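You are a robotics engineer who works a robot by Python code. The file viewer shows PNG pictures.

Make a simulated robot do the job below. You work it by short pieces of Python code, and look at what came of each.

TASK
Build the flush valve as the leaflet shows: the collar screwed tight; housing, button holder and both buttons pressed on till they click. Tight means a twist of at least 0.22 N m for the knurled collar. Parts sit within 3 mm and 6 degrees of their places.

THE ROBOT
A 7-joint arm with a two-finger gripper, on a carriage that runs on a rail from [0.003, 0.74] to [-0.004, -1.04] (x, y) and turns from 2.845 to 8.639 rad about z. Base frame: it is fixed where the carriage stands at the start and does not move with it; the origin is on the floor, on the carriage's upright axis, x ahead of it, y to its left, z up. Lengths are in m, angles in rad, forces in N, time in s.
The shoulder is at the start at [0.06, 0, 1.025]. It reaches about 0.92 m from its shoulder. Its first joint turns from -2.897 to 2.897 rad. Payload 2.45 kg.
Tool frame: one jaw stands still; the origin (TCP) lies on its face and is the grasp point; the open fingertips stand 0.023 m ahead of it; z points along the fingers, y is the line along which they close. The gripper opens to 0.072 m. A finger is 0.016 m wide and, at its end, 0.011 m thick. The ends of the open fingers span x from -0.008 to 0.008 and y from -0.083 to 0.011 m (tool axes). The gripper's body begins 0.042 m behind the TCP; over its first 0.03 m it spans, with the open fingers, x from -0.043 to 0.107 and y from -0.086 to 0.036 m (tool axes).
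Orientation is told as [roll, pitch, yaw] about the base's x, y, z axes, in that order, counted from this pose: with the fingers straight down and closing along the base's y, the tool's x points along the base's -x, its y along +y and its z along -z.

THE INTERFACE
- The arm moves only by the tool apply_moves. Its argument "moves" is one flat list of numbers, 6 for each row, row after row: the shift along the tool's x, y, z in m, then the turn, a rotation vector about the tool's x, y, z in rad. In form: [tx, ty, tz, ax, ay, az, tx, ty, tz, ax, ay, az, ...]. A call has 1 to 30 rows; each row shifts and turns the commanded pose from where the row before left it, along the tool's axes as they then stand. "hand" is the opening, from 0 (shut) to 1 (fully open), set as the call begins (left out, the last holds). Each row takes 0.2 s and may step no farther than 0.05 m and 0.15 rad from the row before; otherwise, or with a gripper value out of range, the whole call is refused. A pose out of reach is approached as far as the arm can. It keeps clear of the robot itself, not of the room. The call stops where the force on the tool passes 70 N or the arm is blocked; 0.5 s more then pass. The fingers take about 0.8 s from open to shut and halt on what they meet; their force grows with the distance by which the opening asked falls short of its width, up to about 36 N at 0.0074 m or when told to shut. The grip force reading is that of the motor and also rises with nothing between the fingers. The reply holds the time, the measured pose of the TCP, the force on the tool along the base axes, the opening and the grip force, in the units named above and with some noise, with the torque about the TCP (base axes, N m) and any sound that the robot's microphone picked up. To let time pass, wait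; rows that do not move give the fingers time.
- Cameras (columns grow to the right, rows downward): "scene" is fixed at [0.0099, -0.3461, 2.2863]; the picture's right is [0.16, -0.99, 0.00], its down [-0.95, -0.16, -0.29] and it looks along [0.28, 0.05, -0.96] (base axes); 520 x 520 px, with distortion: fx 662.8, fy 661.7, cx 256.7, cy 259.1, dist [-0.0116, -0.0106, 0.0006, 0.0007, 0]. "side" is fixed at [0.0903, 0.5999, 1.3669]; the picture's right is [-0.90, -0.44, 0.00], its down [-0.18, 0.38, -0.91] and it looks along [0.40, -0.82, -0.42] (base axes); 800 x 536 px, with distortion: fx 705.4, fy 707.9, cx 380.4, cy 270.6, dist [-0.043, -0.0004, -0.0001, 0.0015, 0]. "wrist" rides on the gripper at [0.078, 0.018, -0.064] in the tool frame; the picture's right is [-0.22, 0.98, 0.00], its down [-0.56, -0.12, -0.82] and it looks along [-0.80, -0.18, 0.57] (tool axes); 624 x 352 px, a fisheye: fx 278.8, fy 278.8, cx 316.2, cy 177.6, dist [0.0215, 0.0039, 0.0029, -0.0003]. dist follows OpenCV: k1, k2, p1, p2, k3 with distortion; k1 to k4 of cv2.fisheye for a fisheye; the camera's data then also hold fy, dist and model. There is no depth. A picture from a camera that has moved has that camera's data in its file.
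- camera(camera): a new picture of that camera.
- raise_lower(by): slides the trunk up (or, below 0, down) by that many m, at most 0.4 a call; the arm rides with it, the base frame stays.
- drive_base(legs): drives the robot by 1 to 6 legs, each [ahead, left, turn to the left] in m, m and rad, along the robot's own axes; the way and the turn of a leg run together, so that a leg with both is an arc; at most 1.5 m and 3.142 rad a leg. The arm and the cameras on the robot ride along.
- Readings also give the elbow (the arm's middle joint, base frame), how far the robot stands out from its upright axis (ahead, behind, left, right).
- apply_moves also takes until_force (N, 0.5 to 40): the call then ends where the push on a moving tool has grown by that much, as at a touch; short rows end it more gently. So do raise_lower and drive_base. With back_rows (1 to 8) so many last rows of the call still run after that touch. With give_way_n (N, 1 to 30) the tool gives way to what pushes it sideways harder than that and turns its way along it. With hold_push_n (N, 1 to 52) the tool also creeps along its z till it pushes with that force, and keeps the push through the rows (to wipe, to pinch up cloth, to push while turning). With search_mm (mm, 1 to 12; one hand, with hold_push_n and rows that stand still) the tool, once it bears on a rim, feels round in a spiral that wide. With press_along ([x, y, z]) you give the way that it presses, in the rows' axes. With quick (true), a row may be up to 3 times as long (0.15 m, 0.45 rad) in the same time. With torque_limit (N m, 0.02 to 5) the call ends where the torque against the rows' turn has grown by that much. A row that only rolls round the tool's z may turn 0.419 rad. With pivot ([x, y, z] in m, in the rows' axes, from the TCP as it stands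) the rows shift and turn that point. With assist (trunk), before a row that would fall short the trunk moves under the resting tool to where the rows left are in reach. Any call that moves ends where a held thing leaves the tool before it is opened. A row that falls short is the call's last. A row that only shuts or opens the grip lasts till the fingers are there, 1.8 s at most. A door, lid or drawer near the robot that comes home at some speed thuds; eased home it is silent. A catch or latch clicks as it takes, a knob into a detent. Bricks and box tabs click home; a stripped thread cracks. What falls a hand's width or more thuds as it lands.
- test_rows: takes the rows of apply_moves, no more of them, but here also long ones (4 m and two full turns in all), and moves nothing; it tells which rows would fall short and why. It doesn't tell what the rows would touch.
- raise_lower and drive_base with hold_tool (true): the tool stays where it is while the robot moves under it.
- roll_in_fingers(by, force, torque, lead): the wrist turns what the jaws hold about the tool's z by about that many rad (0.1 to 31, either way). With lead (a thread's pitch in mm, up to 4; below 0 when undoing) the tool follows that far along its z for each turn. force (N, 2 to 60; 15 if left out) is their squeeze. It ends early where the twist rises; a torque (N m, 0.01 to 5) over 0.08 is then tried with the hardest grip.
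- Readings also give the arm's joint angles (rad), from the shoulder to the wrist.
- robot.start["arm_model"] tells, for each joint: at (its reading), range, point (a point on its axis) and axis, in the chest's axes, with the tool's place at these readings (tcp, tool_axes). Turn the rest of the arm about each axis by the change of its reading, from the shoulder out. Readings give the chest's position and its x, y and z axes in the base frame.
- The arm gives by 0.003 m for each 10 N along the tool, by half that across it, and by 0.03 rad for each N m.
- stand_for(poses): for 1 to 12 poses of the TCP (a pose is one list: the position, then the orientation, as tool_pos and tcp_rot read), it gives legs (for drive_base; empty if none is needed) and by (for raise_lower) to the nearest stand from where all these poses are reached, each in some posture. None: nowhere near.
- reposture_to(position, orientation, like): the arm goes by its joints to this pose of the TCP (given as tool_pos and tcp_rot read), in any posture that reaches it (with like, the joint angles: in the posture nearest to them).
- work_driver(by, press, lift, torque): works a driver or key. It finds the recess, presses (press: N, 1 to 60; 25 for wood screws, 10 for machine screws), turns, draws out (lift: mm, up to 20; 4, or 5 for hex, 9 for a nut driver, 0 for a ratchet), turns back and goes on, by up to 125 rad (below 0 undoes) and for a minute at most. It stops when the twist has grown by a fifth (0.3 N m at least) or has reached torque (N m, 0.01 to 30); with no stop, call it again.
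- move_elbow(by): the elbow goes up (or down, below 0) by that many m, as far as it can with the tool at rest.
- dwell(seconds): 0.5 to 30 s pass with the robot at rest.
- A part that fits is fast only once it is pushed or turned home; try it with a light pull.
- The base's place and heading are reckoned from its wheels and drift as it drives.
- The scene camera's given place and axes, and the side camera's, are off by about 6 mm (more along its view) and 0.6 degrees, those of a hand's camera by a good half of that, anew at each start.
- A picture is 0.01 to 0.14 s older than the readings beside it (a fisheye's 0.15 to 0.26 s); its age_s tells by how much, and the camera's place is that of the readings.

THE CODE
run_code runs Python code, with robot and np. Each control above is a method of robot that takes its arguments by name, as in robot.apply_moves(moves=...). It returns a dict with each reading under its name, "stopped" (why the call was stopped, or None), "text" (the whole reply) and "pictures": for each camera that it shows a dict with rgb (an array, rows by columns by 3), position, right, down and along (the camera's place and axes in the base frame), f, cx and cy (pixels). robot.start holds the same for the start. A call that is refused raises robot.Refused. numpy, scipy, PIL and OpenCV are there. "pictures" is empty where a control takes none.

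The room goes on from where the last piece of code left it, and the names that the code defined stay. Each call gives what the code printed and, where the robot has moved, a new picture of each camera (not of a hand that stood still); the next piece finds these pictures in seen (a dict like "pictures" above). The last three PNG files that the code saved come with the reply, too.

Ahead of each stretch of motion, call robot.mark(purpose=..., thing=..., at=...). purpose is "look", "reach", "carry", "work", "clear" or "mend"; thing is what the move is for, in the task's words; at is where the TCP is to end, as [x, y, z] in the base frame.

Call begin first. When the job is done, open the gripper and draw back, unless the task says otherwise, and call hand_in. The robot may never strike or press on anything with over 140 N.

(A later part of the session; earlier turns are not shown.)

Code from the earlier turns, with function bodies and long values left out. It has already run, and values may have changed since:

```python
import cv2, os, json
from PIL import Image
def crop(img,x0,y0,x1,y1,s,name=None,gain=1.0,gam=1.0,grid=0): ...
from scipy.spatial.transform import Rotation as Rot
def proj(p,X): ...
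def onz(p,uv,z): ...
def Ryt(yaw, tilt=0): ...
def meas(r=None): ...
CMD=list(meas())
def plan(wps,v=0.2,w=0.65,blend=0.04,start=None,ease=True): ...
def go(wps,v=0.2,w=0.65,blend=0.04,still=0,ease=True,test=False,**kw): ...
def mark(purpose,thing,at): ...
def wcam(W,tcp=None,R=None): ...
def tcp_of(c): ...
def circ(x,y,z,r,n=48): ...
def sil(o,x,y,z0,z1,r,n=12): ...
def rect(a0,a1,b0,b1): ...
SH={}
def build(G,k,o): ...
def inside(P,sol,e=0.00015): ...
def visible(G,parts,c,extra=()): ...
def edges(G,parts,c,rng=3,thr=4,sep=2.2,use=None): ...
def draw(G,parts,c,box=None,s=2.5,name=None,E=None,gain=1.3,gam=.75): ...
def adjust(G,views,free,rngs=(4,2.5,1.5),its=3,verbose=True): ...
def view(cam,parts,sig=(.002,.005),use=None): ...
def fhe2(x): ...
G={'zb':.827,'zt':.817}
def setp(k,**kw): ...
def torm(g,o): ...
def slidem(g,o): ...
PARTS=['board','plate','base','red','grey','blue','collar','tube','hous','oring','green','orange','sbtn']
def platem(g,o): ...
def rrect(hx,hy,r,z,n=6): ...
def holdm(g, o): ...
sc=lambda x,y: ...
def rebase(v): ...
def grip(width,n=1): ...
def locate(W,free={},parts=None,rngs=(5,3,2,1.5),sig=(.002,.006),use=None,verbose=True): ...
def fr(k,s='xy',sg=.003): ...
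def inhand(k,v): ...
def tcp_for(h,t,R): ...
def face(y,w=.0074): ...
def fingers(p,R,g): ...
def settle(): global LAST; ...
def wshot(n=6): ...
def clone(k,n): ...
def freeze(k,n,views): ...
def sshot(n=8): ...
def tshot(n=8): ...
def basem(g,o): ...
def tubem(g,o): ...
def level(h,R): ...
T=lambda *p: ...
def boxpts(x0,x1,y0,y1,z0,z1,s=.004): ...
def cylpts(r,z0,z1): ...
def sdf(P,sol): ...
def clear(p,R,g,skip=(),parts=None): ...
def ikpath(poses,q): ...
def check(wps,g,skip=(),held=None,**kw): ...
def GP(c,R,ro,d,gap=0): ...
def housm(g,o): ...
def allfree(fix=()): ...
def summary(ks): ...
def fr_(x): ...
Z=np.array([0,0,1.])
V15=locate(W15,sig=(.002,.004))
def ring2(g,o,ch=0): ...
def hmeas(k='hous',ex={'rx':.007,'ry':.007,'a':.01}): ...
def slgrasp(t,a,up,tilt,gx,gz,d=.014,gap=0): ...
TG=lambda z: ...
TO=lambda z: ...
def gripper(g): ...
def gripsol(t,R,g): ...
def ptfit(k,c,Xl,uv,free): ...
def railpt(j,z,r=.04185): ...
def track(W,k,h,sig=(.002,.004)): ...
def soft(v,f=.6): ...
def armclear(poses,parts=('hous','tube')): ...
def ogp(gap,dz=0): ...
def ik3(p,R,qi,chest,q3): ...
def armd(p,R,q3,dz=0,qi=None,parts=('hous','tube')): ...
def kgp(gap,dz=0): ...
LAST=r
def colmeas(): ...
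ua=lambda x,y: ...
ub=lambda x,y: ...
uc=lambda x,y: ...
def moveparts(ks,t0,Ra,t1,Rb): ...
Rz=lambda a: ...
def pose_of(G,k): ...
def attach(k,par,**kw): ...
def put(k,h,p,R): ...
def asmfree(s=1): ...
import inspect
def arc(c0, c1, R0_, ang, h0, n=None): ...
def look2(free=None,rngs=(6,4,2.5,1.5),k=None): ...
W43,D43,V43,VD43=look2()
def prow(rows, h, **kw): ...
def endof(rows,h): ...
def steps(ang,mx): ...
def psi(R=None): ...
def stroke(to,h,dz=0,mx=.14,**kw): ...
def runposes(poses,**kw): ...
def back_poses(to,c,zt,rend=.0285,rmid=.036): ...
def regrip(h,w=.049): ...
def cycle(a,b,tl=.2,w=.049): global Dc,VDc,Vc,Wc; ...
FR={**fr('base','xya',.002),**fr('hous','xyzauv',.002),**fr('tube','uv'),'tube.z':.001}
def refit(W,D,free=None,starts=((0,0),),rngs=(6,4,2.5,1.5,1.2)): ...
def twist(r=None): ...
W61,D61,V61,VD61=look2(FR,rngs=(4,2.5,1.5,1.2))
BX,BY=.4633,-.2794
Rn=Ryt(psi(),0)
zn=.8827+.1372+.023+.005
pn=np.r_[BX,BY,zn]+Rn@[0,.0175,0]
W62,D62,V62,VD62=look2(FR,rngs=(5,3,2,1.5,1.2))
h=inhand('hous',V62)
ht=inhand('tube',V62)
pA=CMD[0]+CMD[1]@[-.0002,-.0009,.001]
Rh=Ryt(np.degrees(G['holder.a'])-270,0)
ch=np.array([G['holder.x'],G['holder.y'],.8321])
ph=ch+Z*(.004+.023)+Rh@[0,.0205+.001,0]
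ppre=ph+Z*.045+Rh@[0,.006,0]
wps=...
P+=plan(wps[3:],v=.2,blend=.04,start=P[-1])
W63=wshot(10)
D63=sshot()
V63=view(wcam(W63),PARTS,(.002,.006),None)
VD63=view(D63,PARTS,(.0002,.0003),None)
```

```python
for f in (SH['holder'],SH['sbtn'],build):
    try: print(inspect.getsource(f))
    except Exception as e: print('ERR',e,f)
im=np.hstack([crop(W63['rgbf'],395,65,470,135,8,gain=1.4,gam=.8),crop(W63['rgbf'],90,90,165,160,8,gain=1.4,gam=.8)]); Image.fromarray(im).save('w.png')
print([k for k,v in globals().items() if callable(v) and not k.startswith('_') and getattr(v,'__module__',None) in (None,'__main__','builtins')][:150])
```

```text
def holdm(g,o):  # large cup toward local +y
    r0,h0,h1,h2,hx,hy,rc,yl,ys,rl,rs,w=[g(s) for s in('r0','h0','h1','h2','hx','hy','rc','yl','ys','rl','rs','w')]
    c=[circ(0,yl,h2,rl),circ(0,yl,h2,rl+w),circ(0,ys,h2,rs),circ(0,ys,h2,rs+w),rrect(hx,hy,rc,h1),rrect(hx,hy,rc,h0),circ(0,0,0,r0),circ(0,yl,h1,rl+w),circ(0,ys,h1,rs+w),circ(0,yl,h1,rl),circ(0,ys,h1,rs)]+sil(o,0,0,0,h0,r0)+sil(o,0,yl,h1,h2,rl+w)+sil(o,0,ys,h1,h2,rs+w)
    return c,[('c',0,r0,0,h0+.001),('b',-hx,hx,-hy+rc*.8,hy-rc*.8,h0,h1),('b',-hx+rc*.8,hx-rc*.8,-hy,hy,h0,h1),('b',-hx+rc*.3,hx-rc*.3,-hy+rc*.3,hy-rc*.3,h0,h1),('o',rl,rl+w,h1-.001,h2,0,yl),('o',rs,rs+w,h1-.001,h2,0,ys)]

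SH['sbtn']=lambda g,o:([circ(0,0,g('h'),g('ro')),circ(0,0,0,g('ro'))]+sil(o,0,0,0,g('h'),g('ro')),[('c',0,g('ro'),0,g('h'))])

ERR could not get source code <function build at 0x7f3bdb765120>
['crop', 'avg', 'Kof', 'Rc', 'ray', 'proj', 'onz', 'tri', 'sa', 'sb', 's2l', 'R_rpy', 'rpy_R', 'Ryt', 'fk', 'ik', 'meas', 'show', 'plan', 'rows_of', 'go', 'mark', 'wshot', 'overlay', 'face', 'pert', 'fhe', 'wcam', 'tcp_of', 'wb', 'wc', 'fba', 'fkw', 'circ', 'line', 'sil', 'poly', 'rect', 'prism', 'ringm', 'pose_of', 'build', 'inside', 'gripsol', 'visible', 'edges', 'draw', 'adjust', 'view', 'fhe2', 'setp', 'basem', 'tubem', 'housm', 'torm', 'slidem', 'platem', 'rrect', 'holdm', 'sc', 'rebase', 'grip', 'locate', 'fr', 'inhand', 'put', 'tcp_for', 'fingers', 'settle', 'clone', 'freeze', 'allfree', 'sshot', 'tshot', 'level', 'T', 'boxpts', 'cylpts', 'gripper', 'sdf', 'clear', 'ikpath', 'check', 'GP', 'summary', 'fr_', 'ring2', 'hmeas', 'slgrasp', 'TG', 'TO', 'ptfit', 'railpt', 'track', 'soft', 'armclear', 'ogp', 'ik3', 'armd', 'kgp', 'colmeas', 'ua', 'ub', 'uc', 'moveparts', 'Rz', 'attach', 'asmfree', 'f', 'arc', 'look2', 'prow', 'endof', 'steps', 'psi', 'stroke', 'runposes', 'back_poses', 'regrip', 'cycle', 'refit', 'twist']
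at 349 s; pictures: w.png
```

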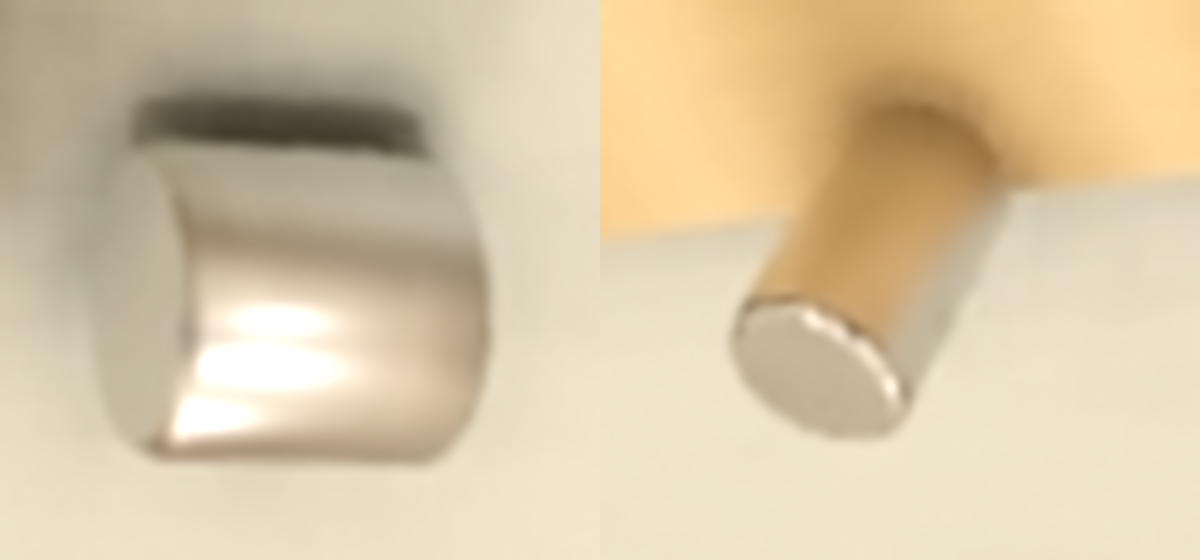

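```python
def holdm(g,o):
    r0,h0,h1,h2,hx,hy,rc,yl,ys,rl,rs,w,yp=[g(s) for s in('r0','h0','h1','h2','hx','hy','rc','yl','ys','rl','rs','w','yp')]
    def sh(c):
        if isinstance(c,tuple): return (c[0]+[0,yp,0],)+c[1:]
        return c+[0,yp,0]
    c=[circ(0,yl,h2,rl),circ(0,yl,h2,rl+w),circ(0,ys,h2,rs),circ(0,ys,h2,rs+w),sh(rrect(hx,hy,rc,h1)),sh(rrect(hx,hy,rc,h0)),circ(0,0,0,r0),circ(0,yl,h1,rl+w),circ(0,ys,h1,rs+w),circ(0,yl,h1,rl),circ(0,ys,h1,rs)]+sil(o,0,0,0,h0,r0)+sil(o,0,yl,h1,h2,rl+w)+sil(o,0,ys,h1,h2,rs+w)
    return c,[('c',0,r0,0,h0+.001),('b',-hx,hx,yp-hy+rc*.8,yp+hy-rc*.8,h0,h1),('b',-hx+rc*.8,hx-rc*.8,yp-hy,yp+hy,h0,h1),('b',-hx+rc*.3,hx-rc*.3,yp-hy+rc*.3,yp+hy-rc*.3,h0,h1),('o',rl,rl+w,h1-.001,h2,0,yl),('o',rs,rs+w,h1-.001,h2,0,ys)]
SH['holder']=holdm; G['holder.yp']=.0015
shape={'holder.'+s:.001 for s in('h1','h2','hx','hy','rc','ys','rl','rs','w','yp')}
adjust(G,[V63,VD63],{**fr('holder','xya'),**shape},rngs=(3,2,1.5))
draw(G,PARTS,V63['c'],(205,15,335,150),7,'w.png')
# large button
SH['lbtn']=SH['sbtn']
c=onz(V63['c'],np.array([[432.,102.]]),.8206+.0125); print(c)
```

```text
holder.x 602.4(0.2); holder.y -623.9(0.6); holder.a 3364.2(4.1); holder.h1 16.1(0.7); holder.h2 27.6(0.6); holder.hx 20.2(0.3); holder.hy 30.8(1.0); holder.rc 14.6(1.0); holder.ys -15.7(0.2); holder.rl 14.2(0.1); holder.rs 10.3(0.1); holder.w 2.3(0.1); holder.yp 1.6(1.0)
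  view 0 [-1.7 -0.6 -0.4 -0.7 -4.8  2.4] sd [0.6 0.6 0.5 3.9 2.7 2.6] (305, 0.14)
  view 1 [-0.  -0.   0.2 -0.3 -0.   0. ] sd [0.2 0.2 0.2 0.2 0.3 0.2] (427, 0.13)
[[ 0.7009 -0.6445  0.8331]]
at 349 s; pictures: w.png
```

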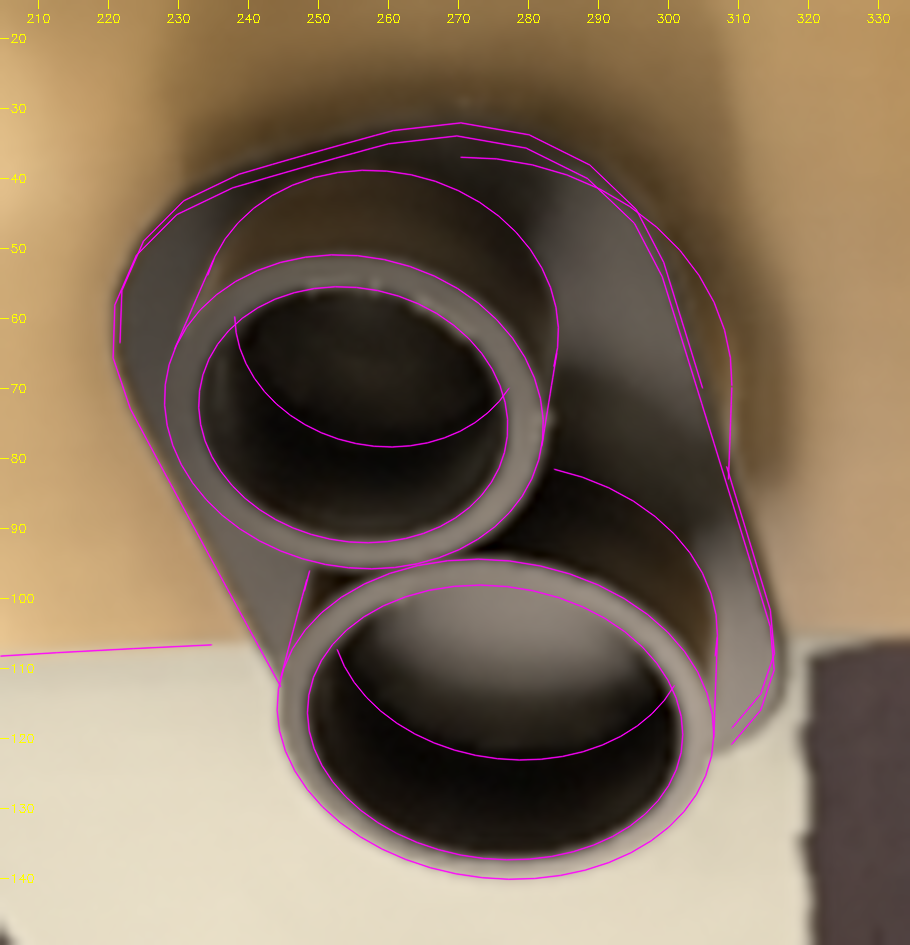

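```python
hc0=np.array([[G['holder.x'],G['holder.y'],.845]]); ims=[]; HV=[]
for k,v in list(globals().items()):
    if k[0]=='V' and k[1:].isdigit() and isinstance(v,dict) and 'c' in v:
        c=v['c']; d=hc0[0]-c['position']; u=proj(c,hc0)[0]
        if np.linalg.norm(d)<.33 and 25<u[0]<600 and 20<u[1]<260:
            print(k,round(np.linalg.norm(d),3),u.round(),'az',round(np.degrees(np.arctan2(d[1],d[0]))),'el',round(np.degrees(np.arcsin(-d[2]/np.linalg.norm(d)))))
            rr=int(11/np.linalg.norm(d)); x0=int(np.clip(u[0]-rr,0,624-2*rr)); y0=int(np.clip(u[1]-rr,0,352-2*rr))
            draw(G,['holder'],c,(x0,y0,x0+2*rr,y0+2*rr),360/(2*rr),'t.png',gain=1.8,gam=.7); im=cv2.resize(np.array(Image.open('t.png').convert('RGB')),(360,360)); cv2.putText(im,k,(5,350),0,.7,(255,0,0),2); ims.append(im); HV.append(k)
import os; os.remove('t.png')
while len(ims)%4: ims.append(ims[0]*0)
Image.fromarray(np.vstack([np.hstack(ims[i:i+4]) for i in range(0,len(ims),4)])).save('w.png')
```

```text
V15 0.243 [583. 182.] az -9 el 44
V19 0.279 [175.  39.] az -64 el 53
V20 0.242 [166.  62.] az -62 el 49
V63 0.152 [270.  82.] az -106 el 53
at 349 s; pictures: w.png
```

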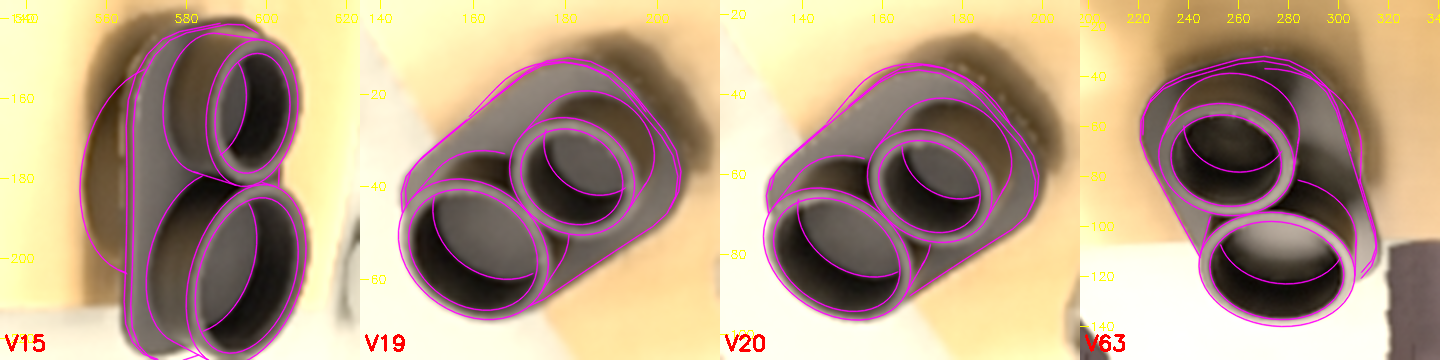

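```python
soft(V63,.7)
Rh=Ryt(np.degrees(G['holder.a'])-270,0); ch=np.array([G['holder.x'],G['holder.y'],.8321])
ph=ch+Z*(.004+.023)+Rh@[0,.0204+.0008,0]
mark('reach','button holder',ph)
go([(ph+Z*.016+Rh@[0,.003,0],Rh),(ph,Rh)],v=.05,blend=.004)
W64=wshot(); V64=locate(W64,fr('holder','xya',.001)); h=inhand('holder',V64)
draw(G,PARTS,V64['c'],(170,30,370,230),4,'w.png')
```

```text
vis-cmd [-1.  -2.4 -1.2] [ 0.1  -0.13  0.11]
tool_pos: [0.6231, -0.6179, 0.8576] | tcp_rot: [-0.004, 0.003, -1.354] | wrist_force: [0.1, 0.2, -0.1] | moment: [-0.01, -0.01, -0.01] | finger_gap: 0.0587 | grasp_force: 0.1 | joint angles: [0.047, 1.1, -0.745, 1.33, 0.463, 1.197, 0.084] | joints allow a turn about the tool's z of: [3.84, -4.014] | chest position: [-0.0015, -0.354, 1.0298]
   meas-cmd mm [ 0.   1.3 -1.5] deg [ 0.12  0.26 -0.33]
holder.x 602.1(0.2); holder.y -624.6(0.3); holder.a 3358.9(3.4)
  view 0 [-0.3 -0.7 -0.   0.6  0.9 -2.5] sd [0.4 0.3 0.3 2.3 1.4 2.1] (310, 0.24)
in hand [ -1.64 -21.19  25.73] axis [ 0.0038 -0.0027 -1.    ] xdir [-0.0031 -1.      0.0027]
at 351 s; pictures: scene, wrist, side, w.png
```

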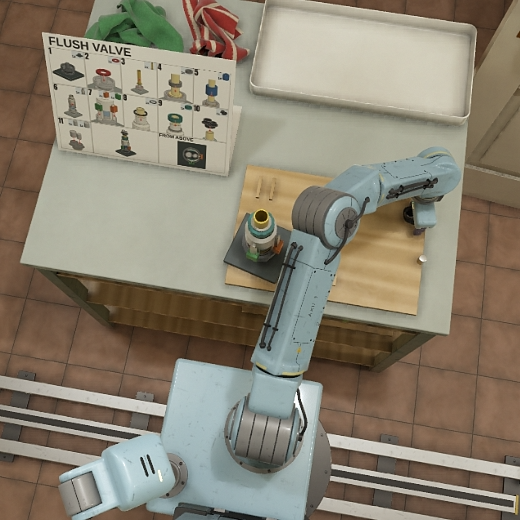

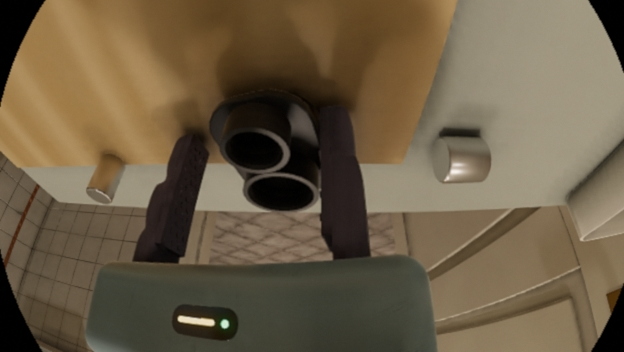

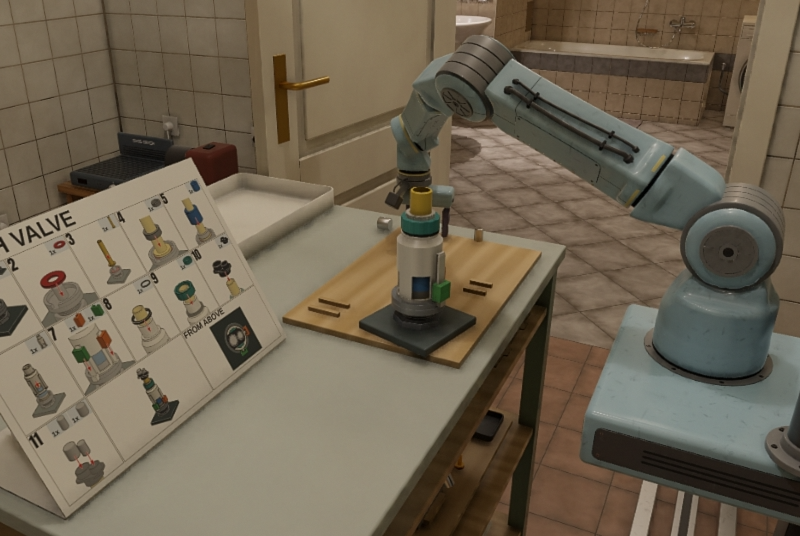

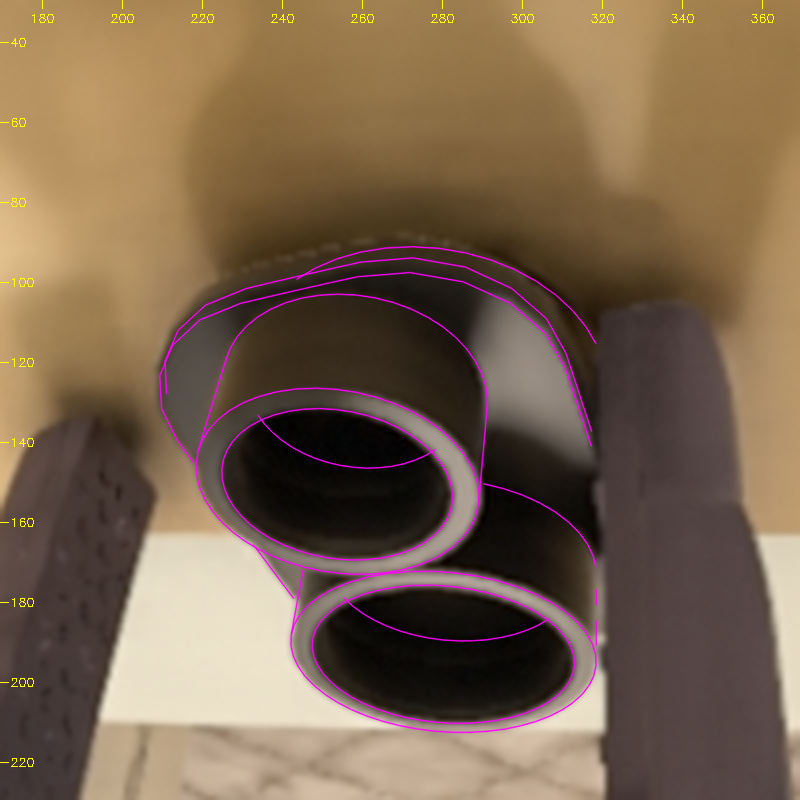

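```python
mark('reach','button holder',CMD[0])
runposes([(CMD[0]+CMD[1]@[-.0008,-.0005,0],CMD[1])]*2,hand=.035/.072)
hk=(np.array([-.0008,-.0197,.0257]),h[1])
Rp=Ryt(np.degrees(-.2545)+90,0)
pp=tcp_for(hk,[BX,BY,1.0535+.012],Rp)
wps=[(CMD[0]+Z*.03,None),(np.array([.56,-.50,1.03]),Ryt(-15,0)),(np.array([.468,-.335,1.112]),Ryt(52,0)),(pp+Z*.012,Rp),(pp,Rp)]
check(wps,.04,skip=('holder',),w=.7,blend=.04)
print([(p+R@hk[0]).round(3).tolist() for p,R in plan(wps,w=.7)][-10:])
mark('carry','button holder',pp)
go(wps,w=.7)
W65=wshot(); D65=sshot()
put('holder',hk,*meas()); G['holder.h0']=.0115
V65=view(wcam(W65),PARTS,(.002,.006),None); VD65=view(D65,PARTS,(.0002,.0003),None)
adjust(G,[V65,VD65],{**fr('holder','xyzauv',.002),**fr('tube','uv'),'tube.z':.001},rngs=(5,3,2,1.5))
hk=inhand('holder',V65)
draw(G,PARTS,V65['c'],(170,0,370,230),4,'w.png')
draw(G,PARTS,VD65['c'],(385,140,460,230),10,'d.png')
crop(D65['rgbf'],385,140,460,230,10,'d2.png',gain=2,gam=.65)
```

```text
tool_pos: [0.6233, -0.6197, 0.8592] | tcp_rot: [-0.002, 0.003, -1.354] | wrist_force: [-0.3, -0.4, -0.5] | moment: [0.01, 0.01, 0.01] | finger_gap: 0.041 | grasp_force: 28.5 | joint angles: [0.051, 1.101, -0.745, 1.326, 0.461, 1.201, 0.084] | joints allow a turn about the tool's z of: [3.84, -4.014] | chest position: [-0.0016, -0.354, 1.0298]
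   meas-cmd mm [0.5 0.4 0.1] deg [ 0.14  0.15 -0.33]
[('board', (13.5, 'fix', 0)), ('tube', (15.7, 'fix', 22)), ('table', (25.4, 'fix', 0)), ('hous', (47.5, 'mov', 22)), ('collar', (54.1, 'mov', 22))]
[[0.523, -0.441, 1.043], [0.515, -0.421, 1.052], [0.507, -0.401, 1.062], [0.498, -0.381, 1.071], [0.49, -0.36, 1.08], [0.482, -0.338, 1.084], [0.475, -0.317, 1.082], [0.469, -0.296, 1.078], [0.464, -0.28, 1.074], [0.463, -0.279, 1.066]]
tool_pos: [0.4443, -0.274, 1.0917] | tcp_rot: [0.004, 0.0, 1.312] | wrist_force: [-0.1, -0.8, -0.7] | moment: [0.01, 0.0, 0.03] | finger_gap: 0.041 | grasp_force: 27.7 | joint angles: [-0.408, 0.171, -0.223, 1.995, -0.267, 1.154, -1.471] | joints allow a turn about the tool's z of: [6.283, -1.571] | chest position: [-0.0017, -0.3541, 1.0294]
   meas-cmd mm [0.3 1.2 0.5] deg [ 0.06  0.22 -0.25]
holder.x 464.3(0.2); holder.y -278.4(0.2); holder.z 1066.6(0.3); holder.a -254.0(3.8); holder.rx 2.3(3.1); holder.ry 13.5(3.8); tube.rx -0.7(2.4); tube.ry -0.7(1.6); tube.z 889.5(0.7)
  view 0 [ 1.   0.6  0.   3.  -0.1  3.2] sd [0.3 0.2 0.3 1.6 1.1 2.4] (395, 0.24)
  view 1 [ 0.  -0.   0.2 -0.3 -0.   0. ] sd [0.2 0.2 0.2 0.2 0.3 0.2] (452, 0.23)
in hand [  0.27 -19.8   25.36] axis [-0.0041 -0.0089 -1.    ] xdir [-0.0016 -1.      0.0089]
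at 358 s; pictures: scene, wrist, side, w.png, d.png, d2.png
```

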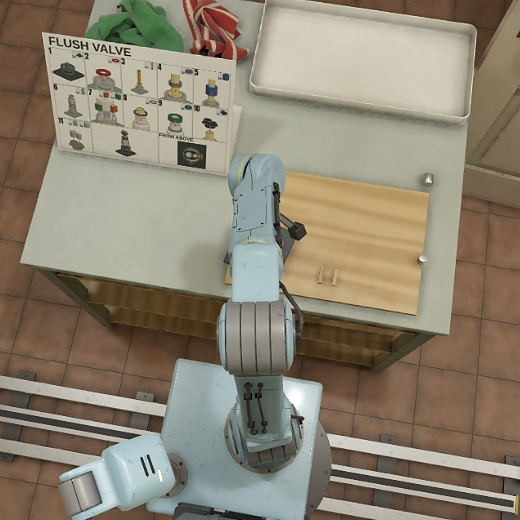

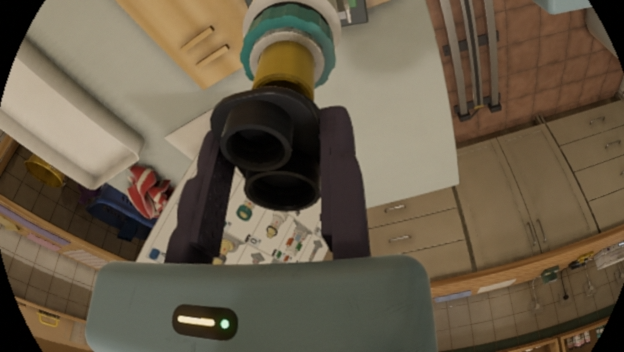

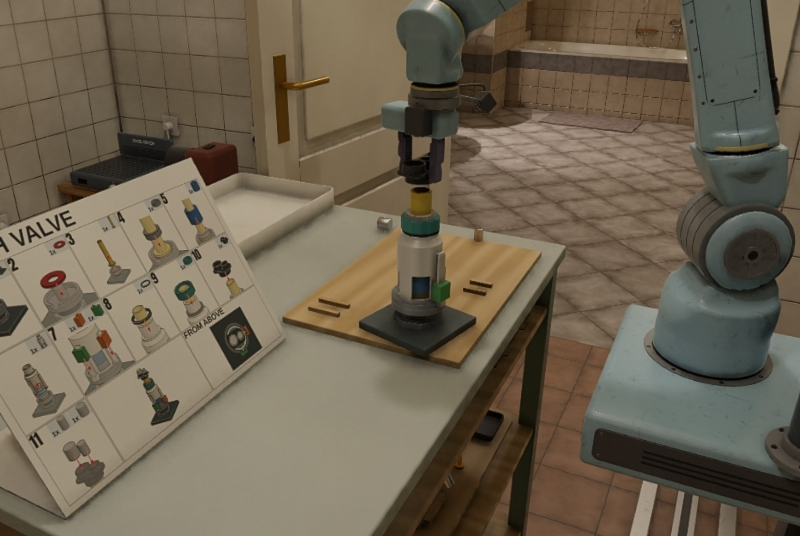

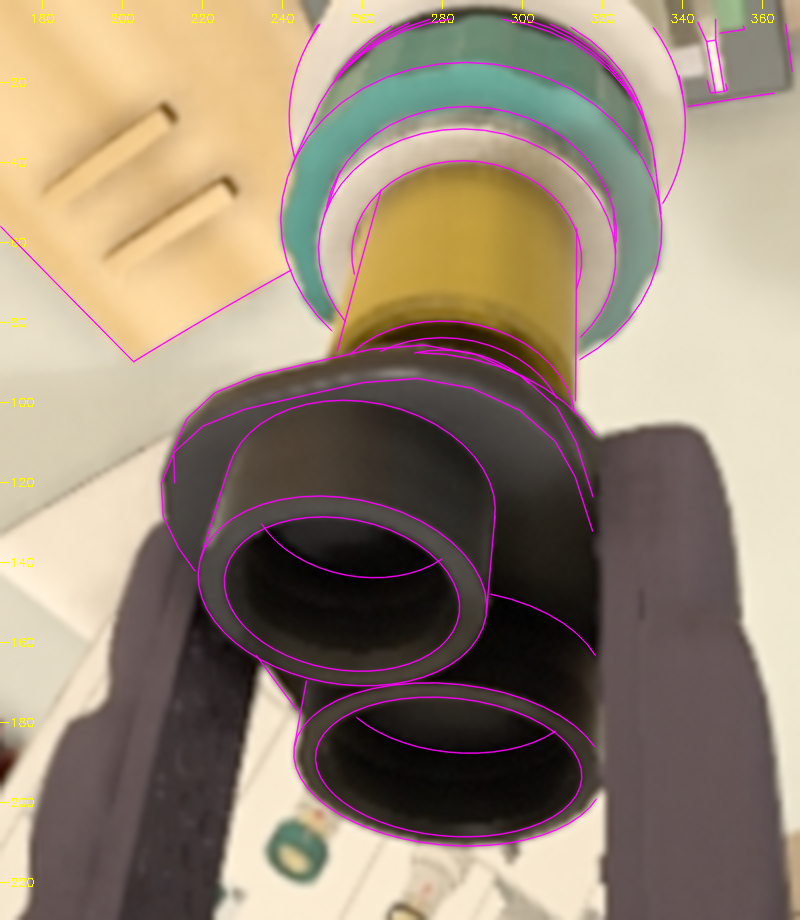

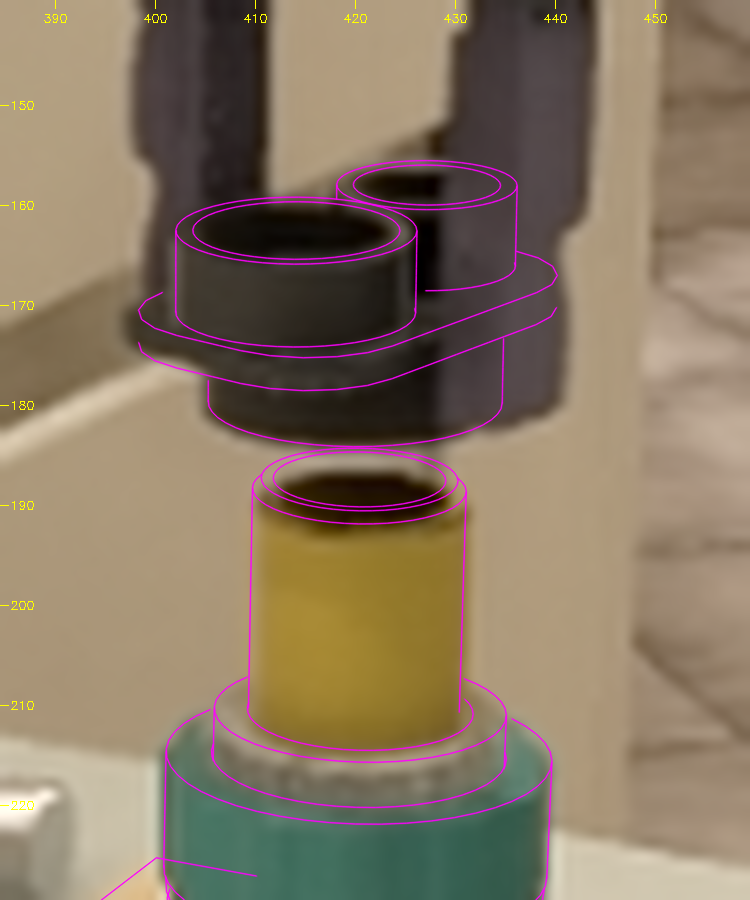

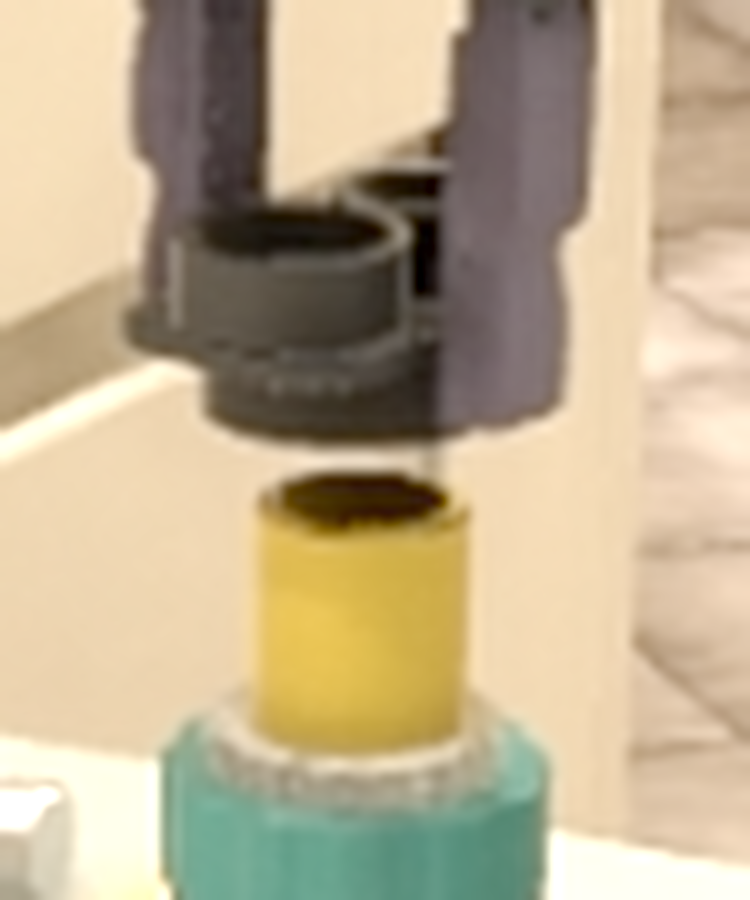

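```python
Gs=dict(G)
setp('holder',x=.6024,y=-.6239,z=.8321,a=3.363,rx=0,ry=0,r0=.0211,hx=.0208,hy=.0315,yp=.0025)
v=view(V15['c'],['holder'],(.0003,.0005),None)
adjust(G,[v],{**fr('holder','xy',.002),'holder.yl':.002,'holder.ys':.002,'holder.yp':.002,'holder.hy':.002,'holder.rc':.002},rngs=(2.5,1.5,1.2))
draw(G,['holder'],v['c'],(545,135,624,232),9,'d2.png',gain=1.8,gam=.7)
G.update(Gs); setp('holder',r0=.0211,hx=.0208,hy=.0315,yp=.0025); setp('tube',z=.8872,x=BX,y=BY)
adjust(G,[V65,VD65],{**fr('holder','xyzauv',.001),**fr('tube','uv'),**fr('hous','uv'),'holder.r0':.0005,'holder.hx':.0005,'holder.hy':.001,'holder.yp':.001,'holder.rc':.002,'holder.h0':.001},rngs=(3,2,1.5,1.2))
hk=inhand('holder',V65)
t,Q=pose_of(G,'tube'); print('tube top',t+Q[:,2]*.166); t,Q=pose_of(G,'hous'); print('neck top',t+Q[:,2]*.137)
draw(G,PARTS,V65['c'],(170,0,370,230),4,'w.png')
draw(G,PARTS,VD65['c'],(385,140,460,230),10,'d.png')
```

```text
holder.x 603.2(0.4); holder.y -622.9(0.5); holder.yl 14.1(0.4); holder.ys -15.4(0.4); holder.yp 2.1(0.6); holder.hy 31.7(0.7); holder.rc 14.4(1.2)
  view 0 [-0.  -0.  -0.1 -0.  -0.   0. ] sd [0.3 0.3 0.3 0.5 0.5 0.5] (204, 0.22)
holder.x 463.8(0.3); holder.y -277.8(0.4); holder.z 1066.4(0.2); holder.a -254.5(4.1); holder.rx 1.0(3.8); holder.ry 10.9(4.3); tube.rx -7.0(2.7); tube.ry -6.0(1.8); hous.rx 1.5(2.7); hous.ry -10.2(1.9); holder.r0 20.9(0.3); holder.hx 20.6(0.2); holder.hy 31.6(0.6); holder.yp 2.0(0.6); holder.rc 15.5(0.6); holder.h0 11.8(0.2)
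  view 0 [ 0.2  1.2 -0.   1.  -1.7  3. ] sd [0.4 0.6 0.3 2.2 1.4 2.5] (386, 0.2)
  view 1 [-0.  -0.1  0.1 -0.3 -0.  -0. ] sd [0.2 0.2 0.2 0.2 0.3 0.2] (446, 0.17)
in hand [  0.13 -19.88  25.44] axis [-0.0032 -0.0082 -1.    ] xdir [-0.0013 -1.      0.0082]
tube top [ 0.4623 -0.2782  1.0532]
neck top [ 0.4623 -0.2793  1.0204]
at 358 s; pictures: d2.png, w.png, d.png
```

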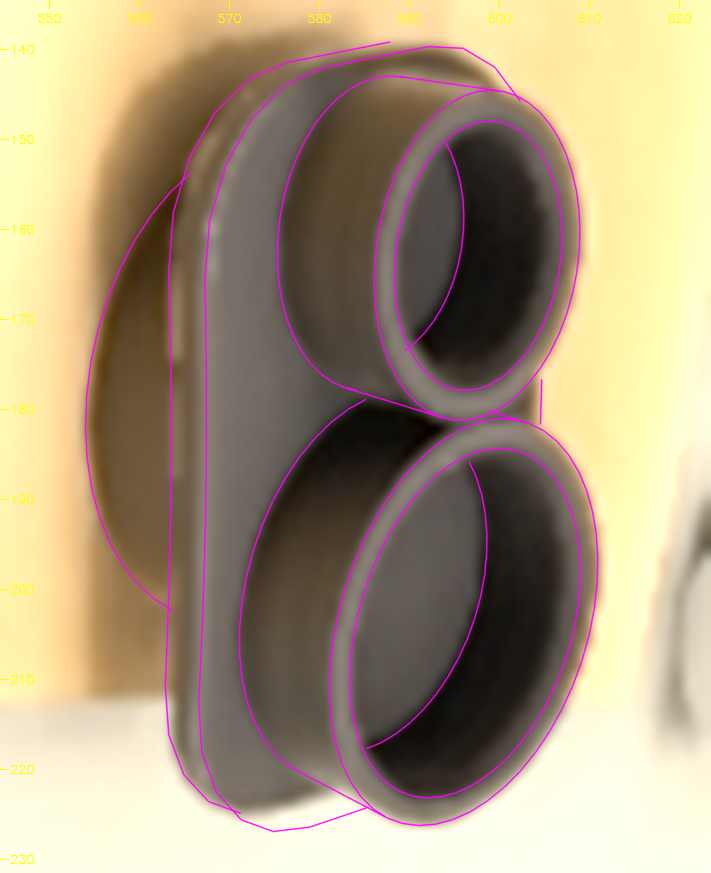

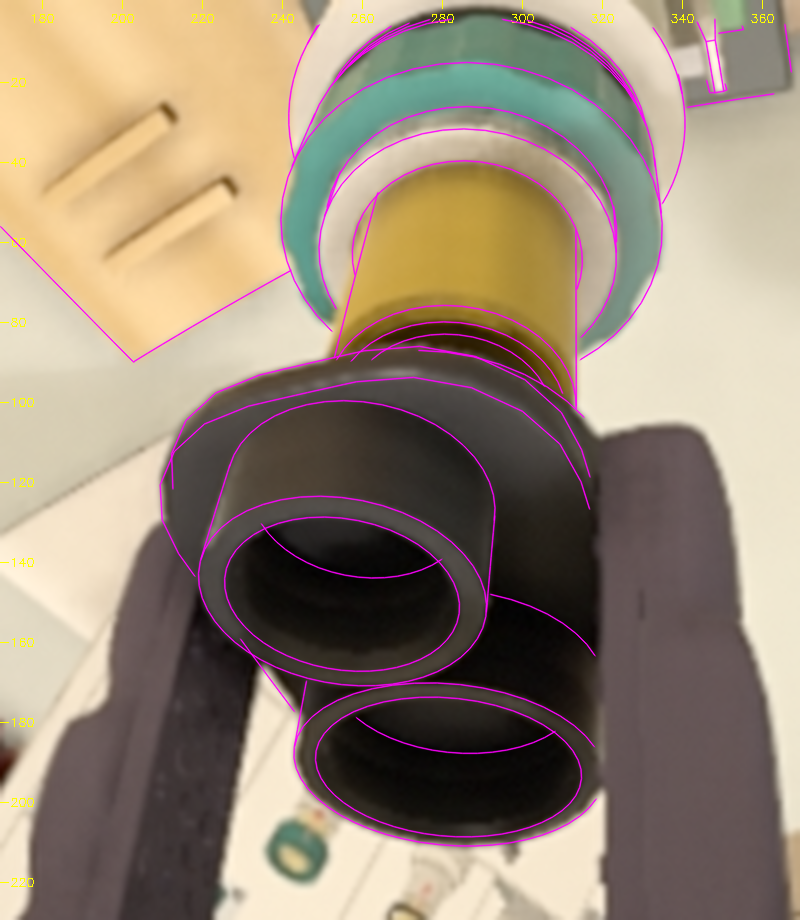

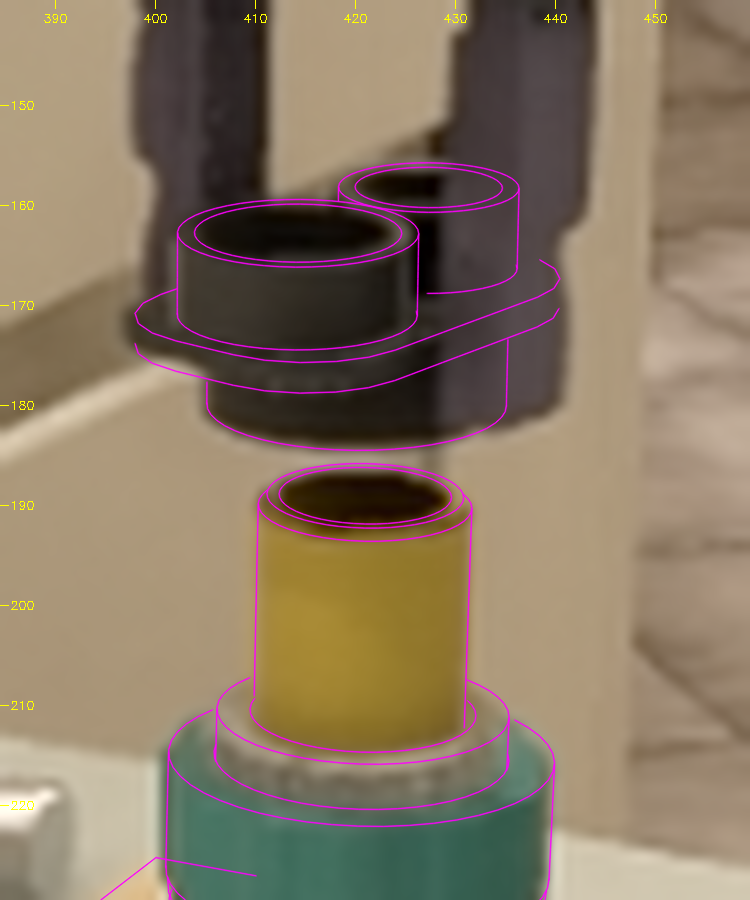

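```python
# put the model origin on the socket axis
d=-.0008; t,Q=pose_of(G,'holder'); t=t+Q[:,1]*d
setp('holder',x=t[0],y=t[1],yl=G['holder.yl']-d,ys=G['holder.ys']-d,yp=G['holder.yp']-d)
hk=inhand('holder',V65); soft(V65,1.0)
Rp=Rot.from_rotvec(.7*Rot.from_matrix(level(hk,CMD[1])@CMD[1].T).as_rotvec()).as_matrix()@CMD[1]
TT=np.array([.4628,-.2788,1.0532])
pp=tcp_for(hk,TT+Z*.003,Rp); print((pp-CMD[0])*1e3)
mark('carry','button holder',pp)
go([(pp,Rp)],v=.012,blend=.001)
W66=wshot(); D66=sshot()
put('holder',hk,*CMD)
V66=view(wcam(W66,*CMD),PARTS,(.002,.004),None); VD66=view(D66,PARTS,(.0002,.0003),None)
adjust(G,[V66,VD66],{**fr('holder','xyzauv',.002)},rngs=(4,3,2,1.5,1.2))
inhand('holder',V66)
draw(G,PARTS,V66['c'],(170,0,370,230),4,'w.png')
draw(G,PARTS,VD66['c'],(385,140,460,230),10,'d.png')
```

```text
in hand [  0.93 -19.88  25.44] axis [-0.0032 -0.0082 -1.    ] xdir [-0.0013 -1.      0.0082]
vis-cmd [0.6 2.5 0.7] [ 0.12  0.13 -0.07]
[ -0.991   -0.2104 -10.3797]
tool_pos: [0.4437, -0.274, 1.0827] | tcp_rot: [-0.004, -0.004, 1.31] | wrist_force: [0.2, 0.7, -0.1] | moment: [0.01, 0.01, -0.02] | finger_gap: 0.041 | grasp_force: 27.9 | joint angles: [-0.407, 0.178, -0.223, 2.021, -0.25, 1.103, -1.457] | joints allow a turn about the tool's z of: [6.283, -1.571] | chest position: [-0.0018, -0.3541, 1.0294]
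   meas-cmd mm [ 0.  -1.1  1.2] deg [ 0.09  0.03 -0.29]
holder.x 463.1(0.2); holder.y -278.7(0.2); holder.z 1056.3(0.3); holder.a -253.8(3.9); holder.rx 0.6(3.4); holder.ry 1.4(4.2)
  view 0 [ 0.2 -0.   0.   0.9 -0.6  0.6] sd [0.2 0.2 0.3 1.6 1.  2.3] (364, 0.19)
  view 1 [-0.  -0.1  0.1 -0.3 -0.  -0. ] sd [0.2 0.2 0.2 0.2 0.3 0.2] (430, 0.17)
in hand [  0.93 -19.91  25.44] axis [-0.0034 -0.0068 -1.    ] xdir [-0.0014 -1.      0.0068]
at 360 s; pictures: scene, wrist, side, w.png, d.png
```

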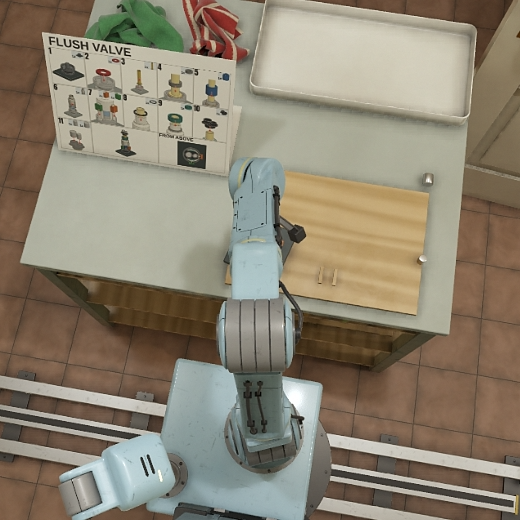

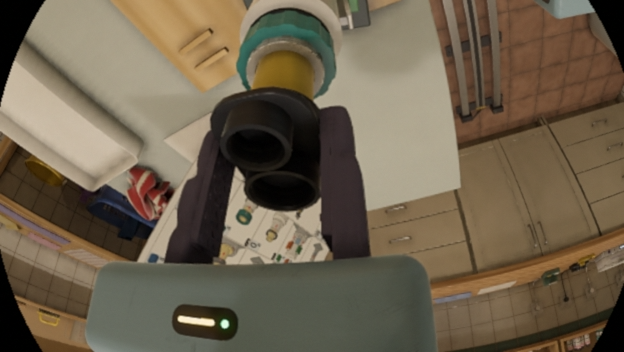

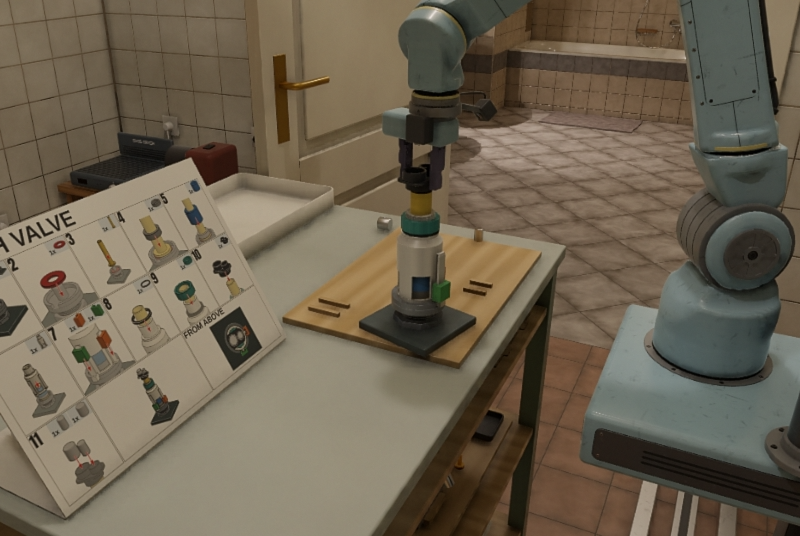

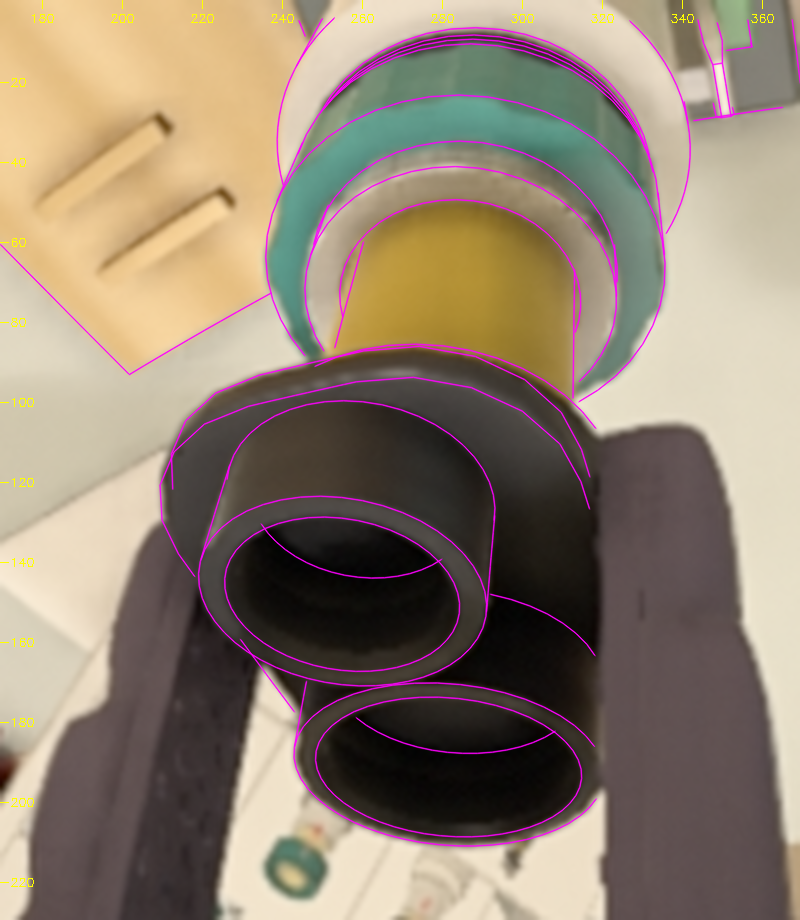

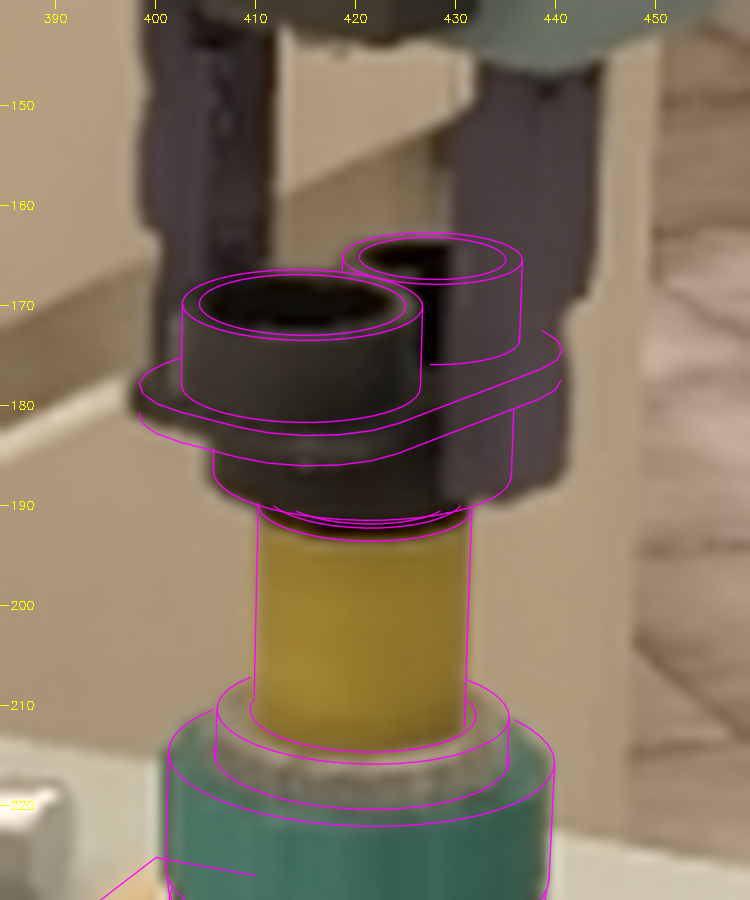

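```python
p=CMD[0]+[-.0001,-.0003,-.0185]
mark('work','button holder',p+Z*.0035)
r=go([(p,None)],v=.007,blend=.0005,until_force=5)
W67=wshot(); D67=sshot()
pv=tcp_of(V66['c'])[0]+W67['tcp']-W66['tcp']
put('holder',hk,pv,CMD[1])
V67=view(wcam(W67,pv,CMD[1]),PARTS,(.002,.004),None); VD67=view(D67,PARTS,(.0002,.0003),None)
adjust(G,[V67,VD67],{**fr('holder','xyzauv',.002),**fr('tube','uv')},rngs=(4,3,2,1.5,1.2))
inhand('holder',V67); print(LAST['mean force'],LAST['moment'], 'heard' in LAST['text'])
draw(G,PARTS,V67['c'],(170,0,370,230),4,'w.png')
draw(G,PARTS,VD67['c'],(385,140,460,230),10,'d.png')
```

```text
STOPPED stopped in row 11: the force on the tool changed by as much as was asked; the commanded pose now lies on the row's line, as far along as the tool got
tool_pos: [0.445, -0.274, 1.0718] | tcp_rot: [-0.002, -0.002, 1.308] | wrist_force: [-0.6, -0.9, -1.6] | moment: [0.01, 0.04, -0.01] | finger_gap: 0.041 | grasp_force: 27.9 | joint angles: [-0.403, 0.192, -0.22, 2.035, -0.234, 1.073, -1.452] | joints allow a turn about the tool's z of: [6.283, -1.571] | chest position: [-0.0015, -0.354, 1.0293] | heard: pop | stopped in row 11: the force on the tool changed by as much as was asked; the commanded pose now lies on the row's line, as far along as the tool got
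   meas-cmd mm [0. 0. 0.] deg [ 0.    0.17 -0.4 ]
holder.x 463.2(0.2); holder.y -279.3(0.2); holder.z 1046.9(0.2); holder.a -252.5(3.9); holder.rx 3.7(3.3); holder.ry 0.4(4.3); tube.rx -17.5(3.8); tube.ry 4.2(2.1)
  view 0 [-1.  -0.8  0.9  3.5 -0.6  0.7] sd [0.2 0.2 0.2 1.5 1.1 2.3] (381, 0.2)
  view 1 [-0.  -0.1  0.1 -0.3 -0.  -0. ] sd [0.2 0.2 0.2 0.2 0.3 0.2] (440, 0.16)
in hand [  0.87 -19.95  25.48] axis [-0.0028 -0.006  -1.    ] xdir [-0.0024 -1.      0.006 ]
[-0.36, -0.51, -1.79] [0.0, 0.06, 0.0] False
at 363 s; pictures: scene, wrist, side, w.png, d.png
```

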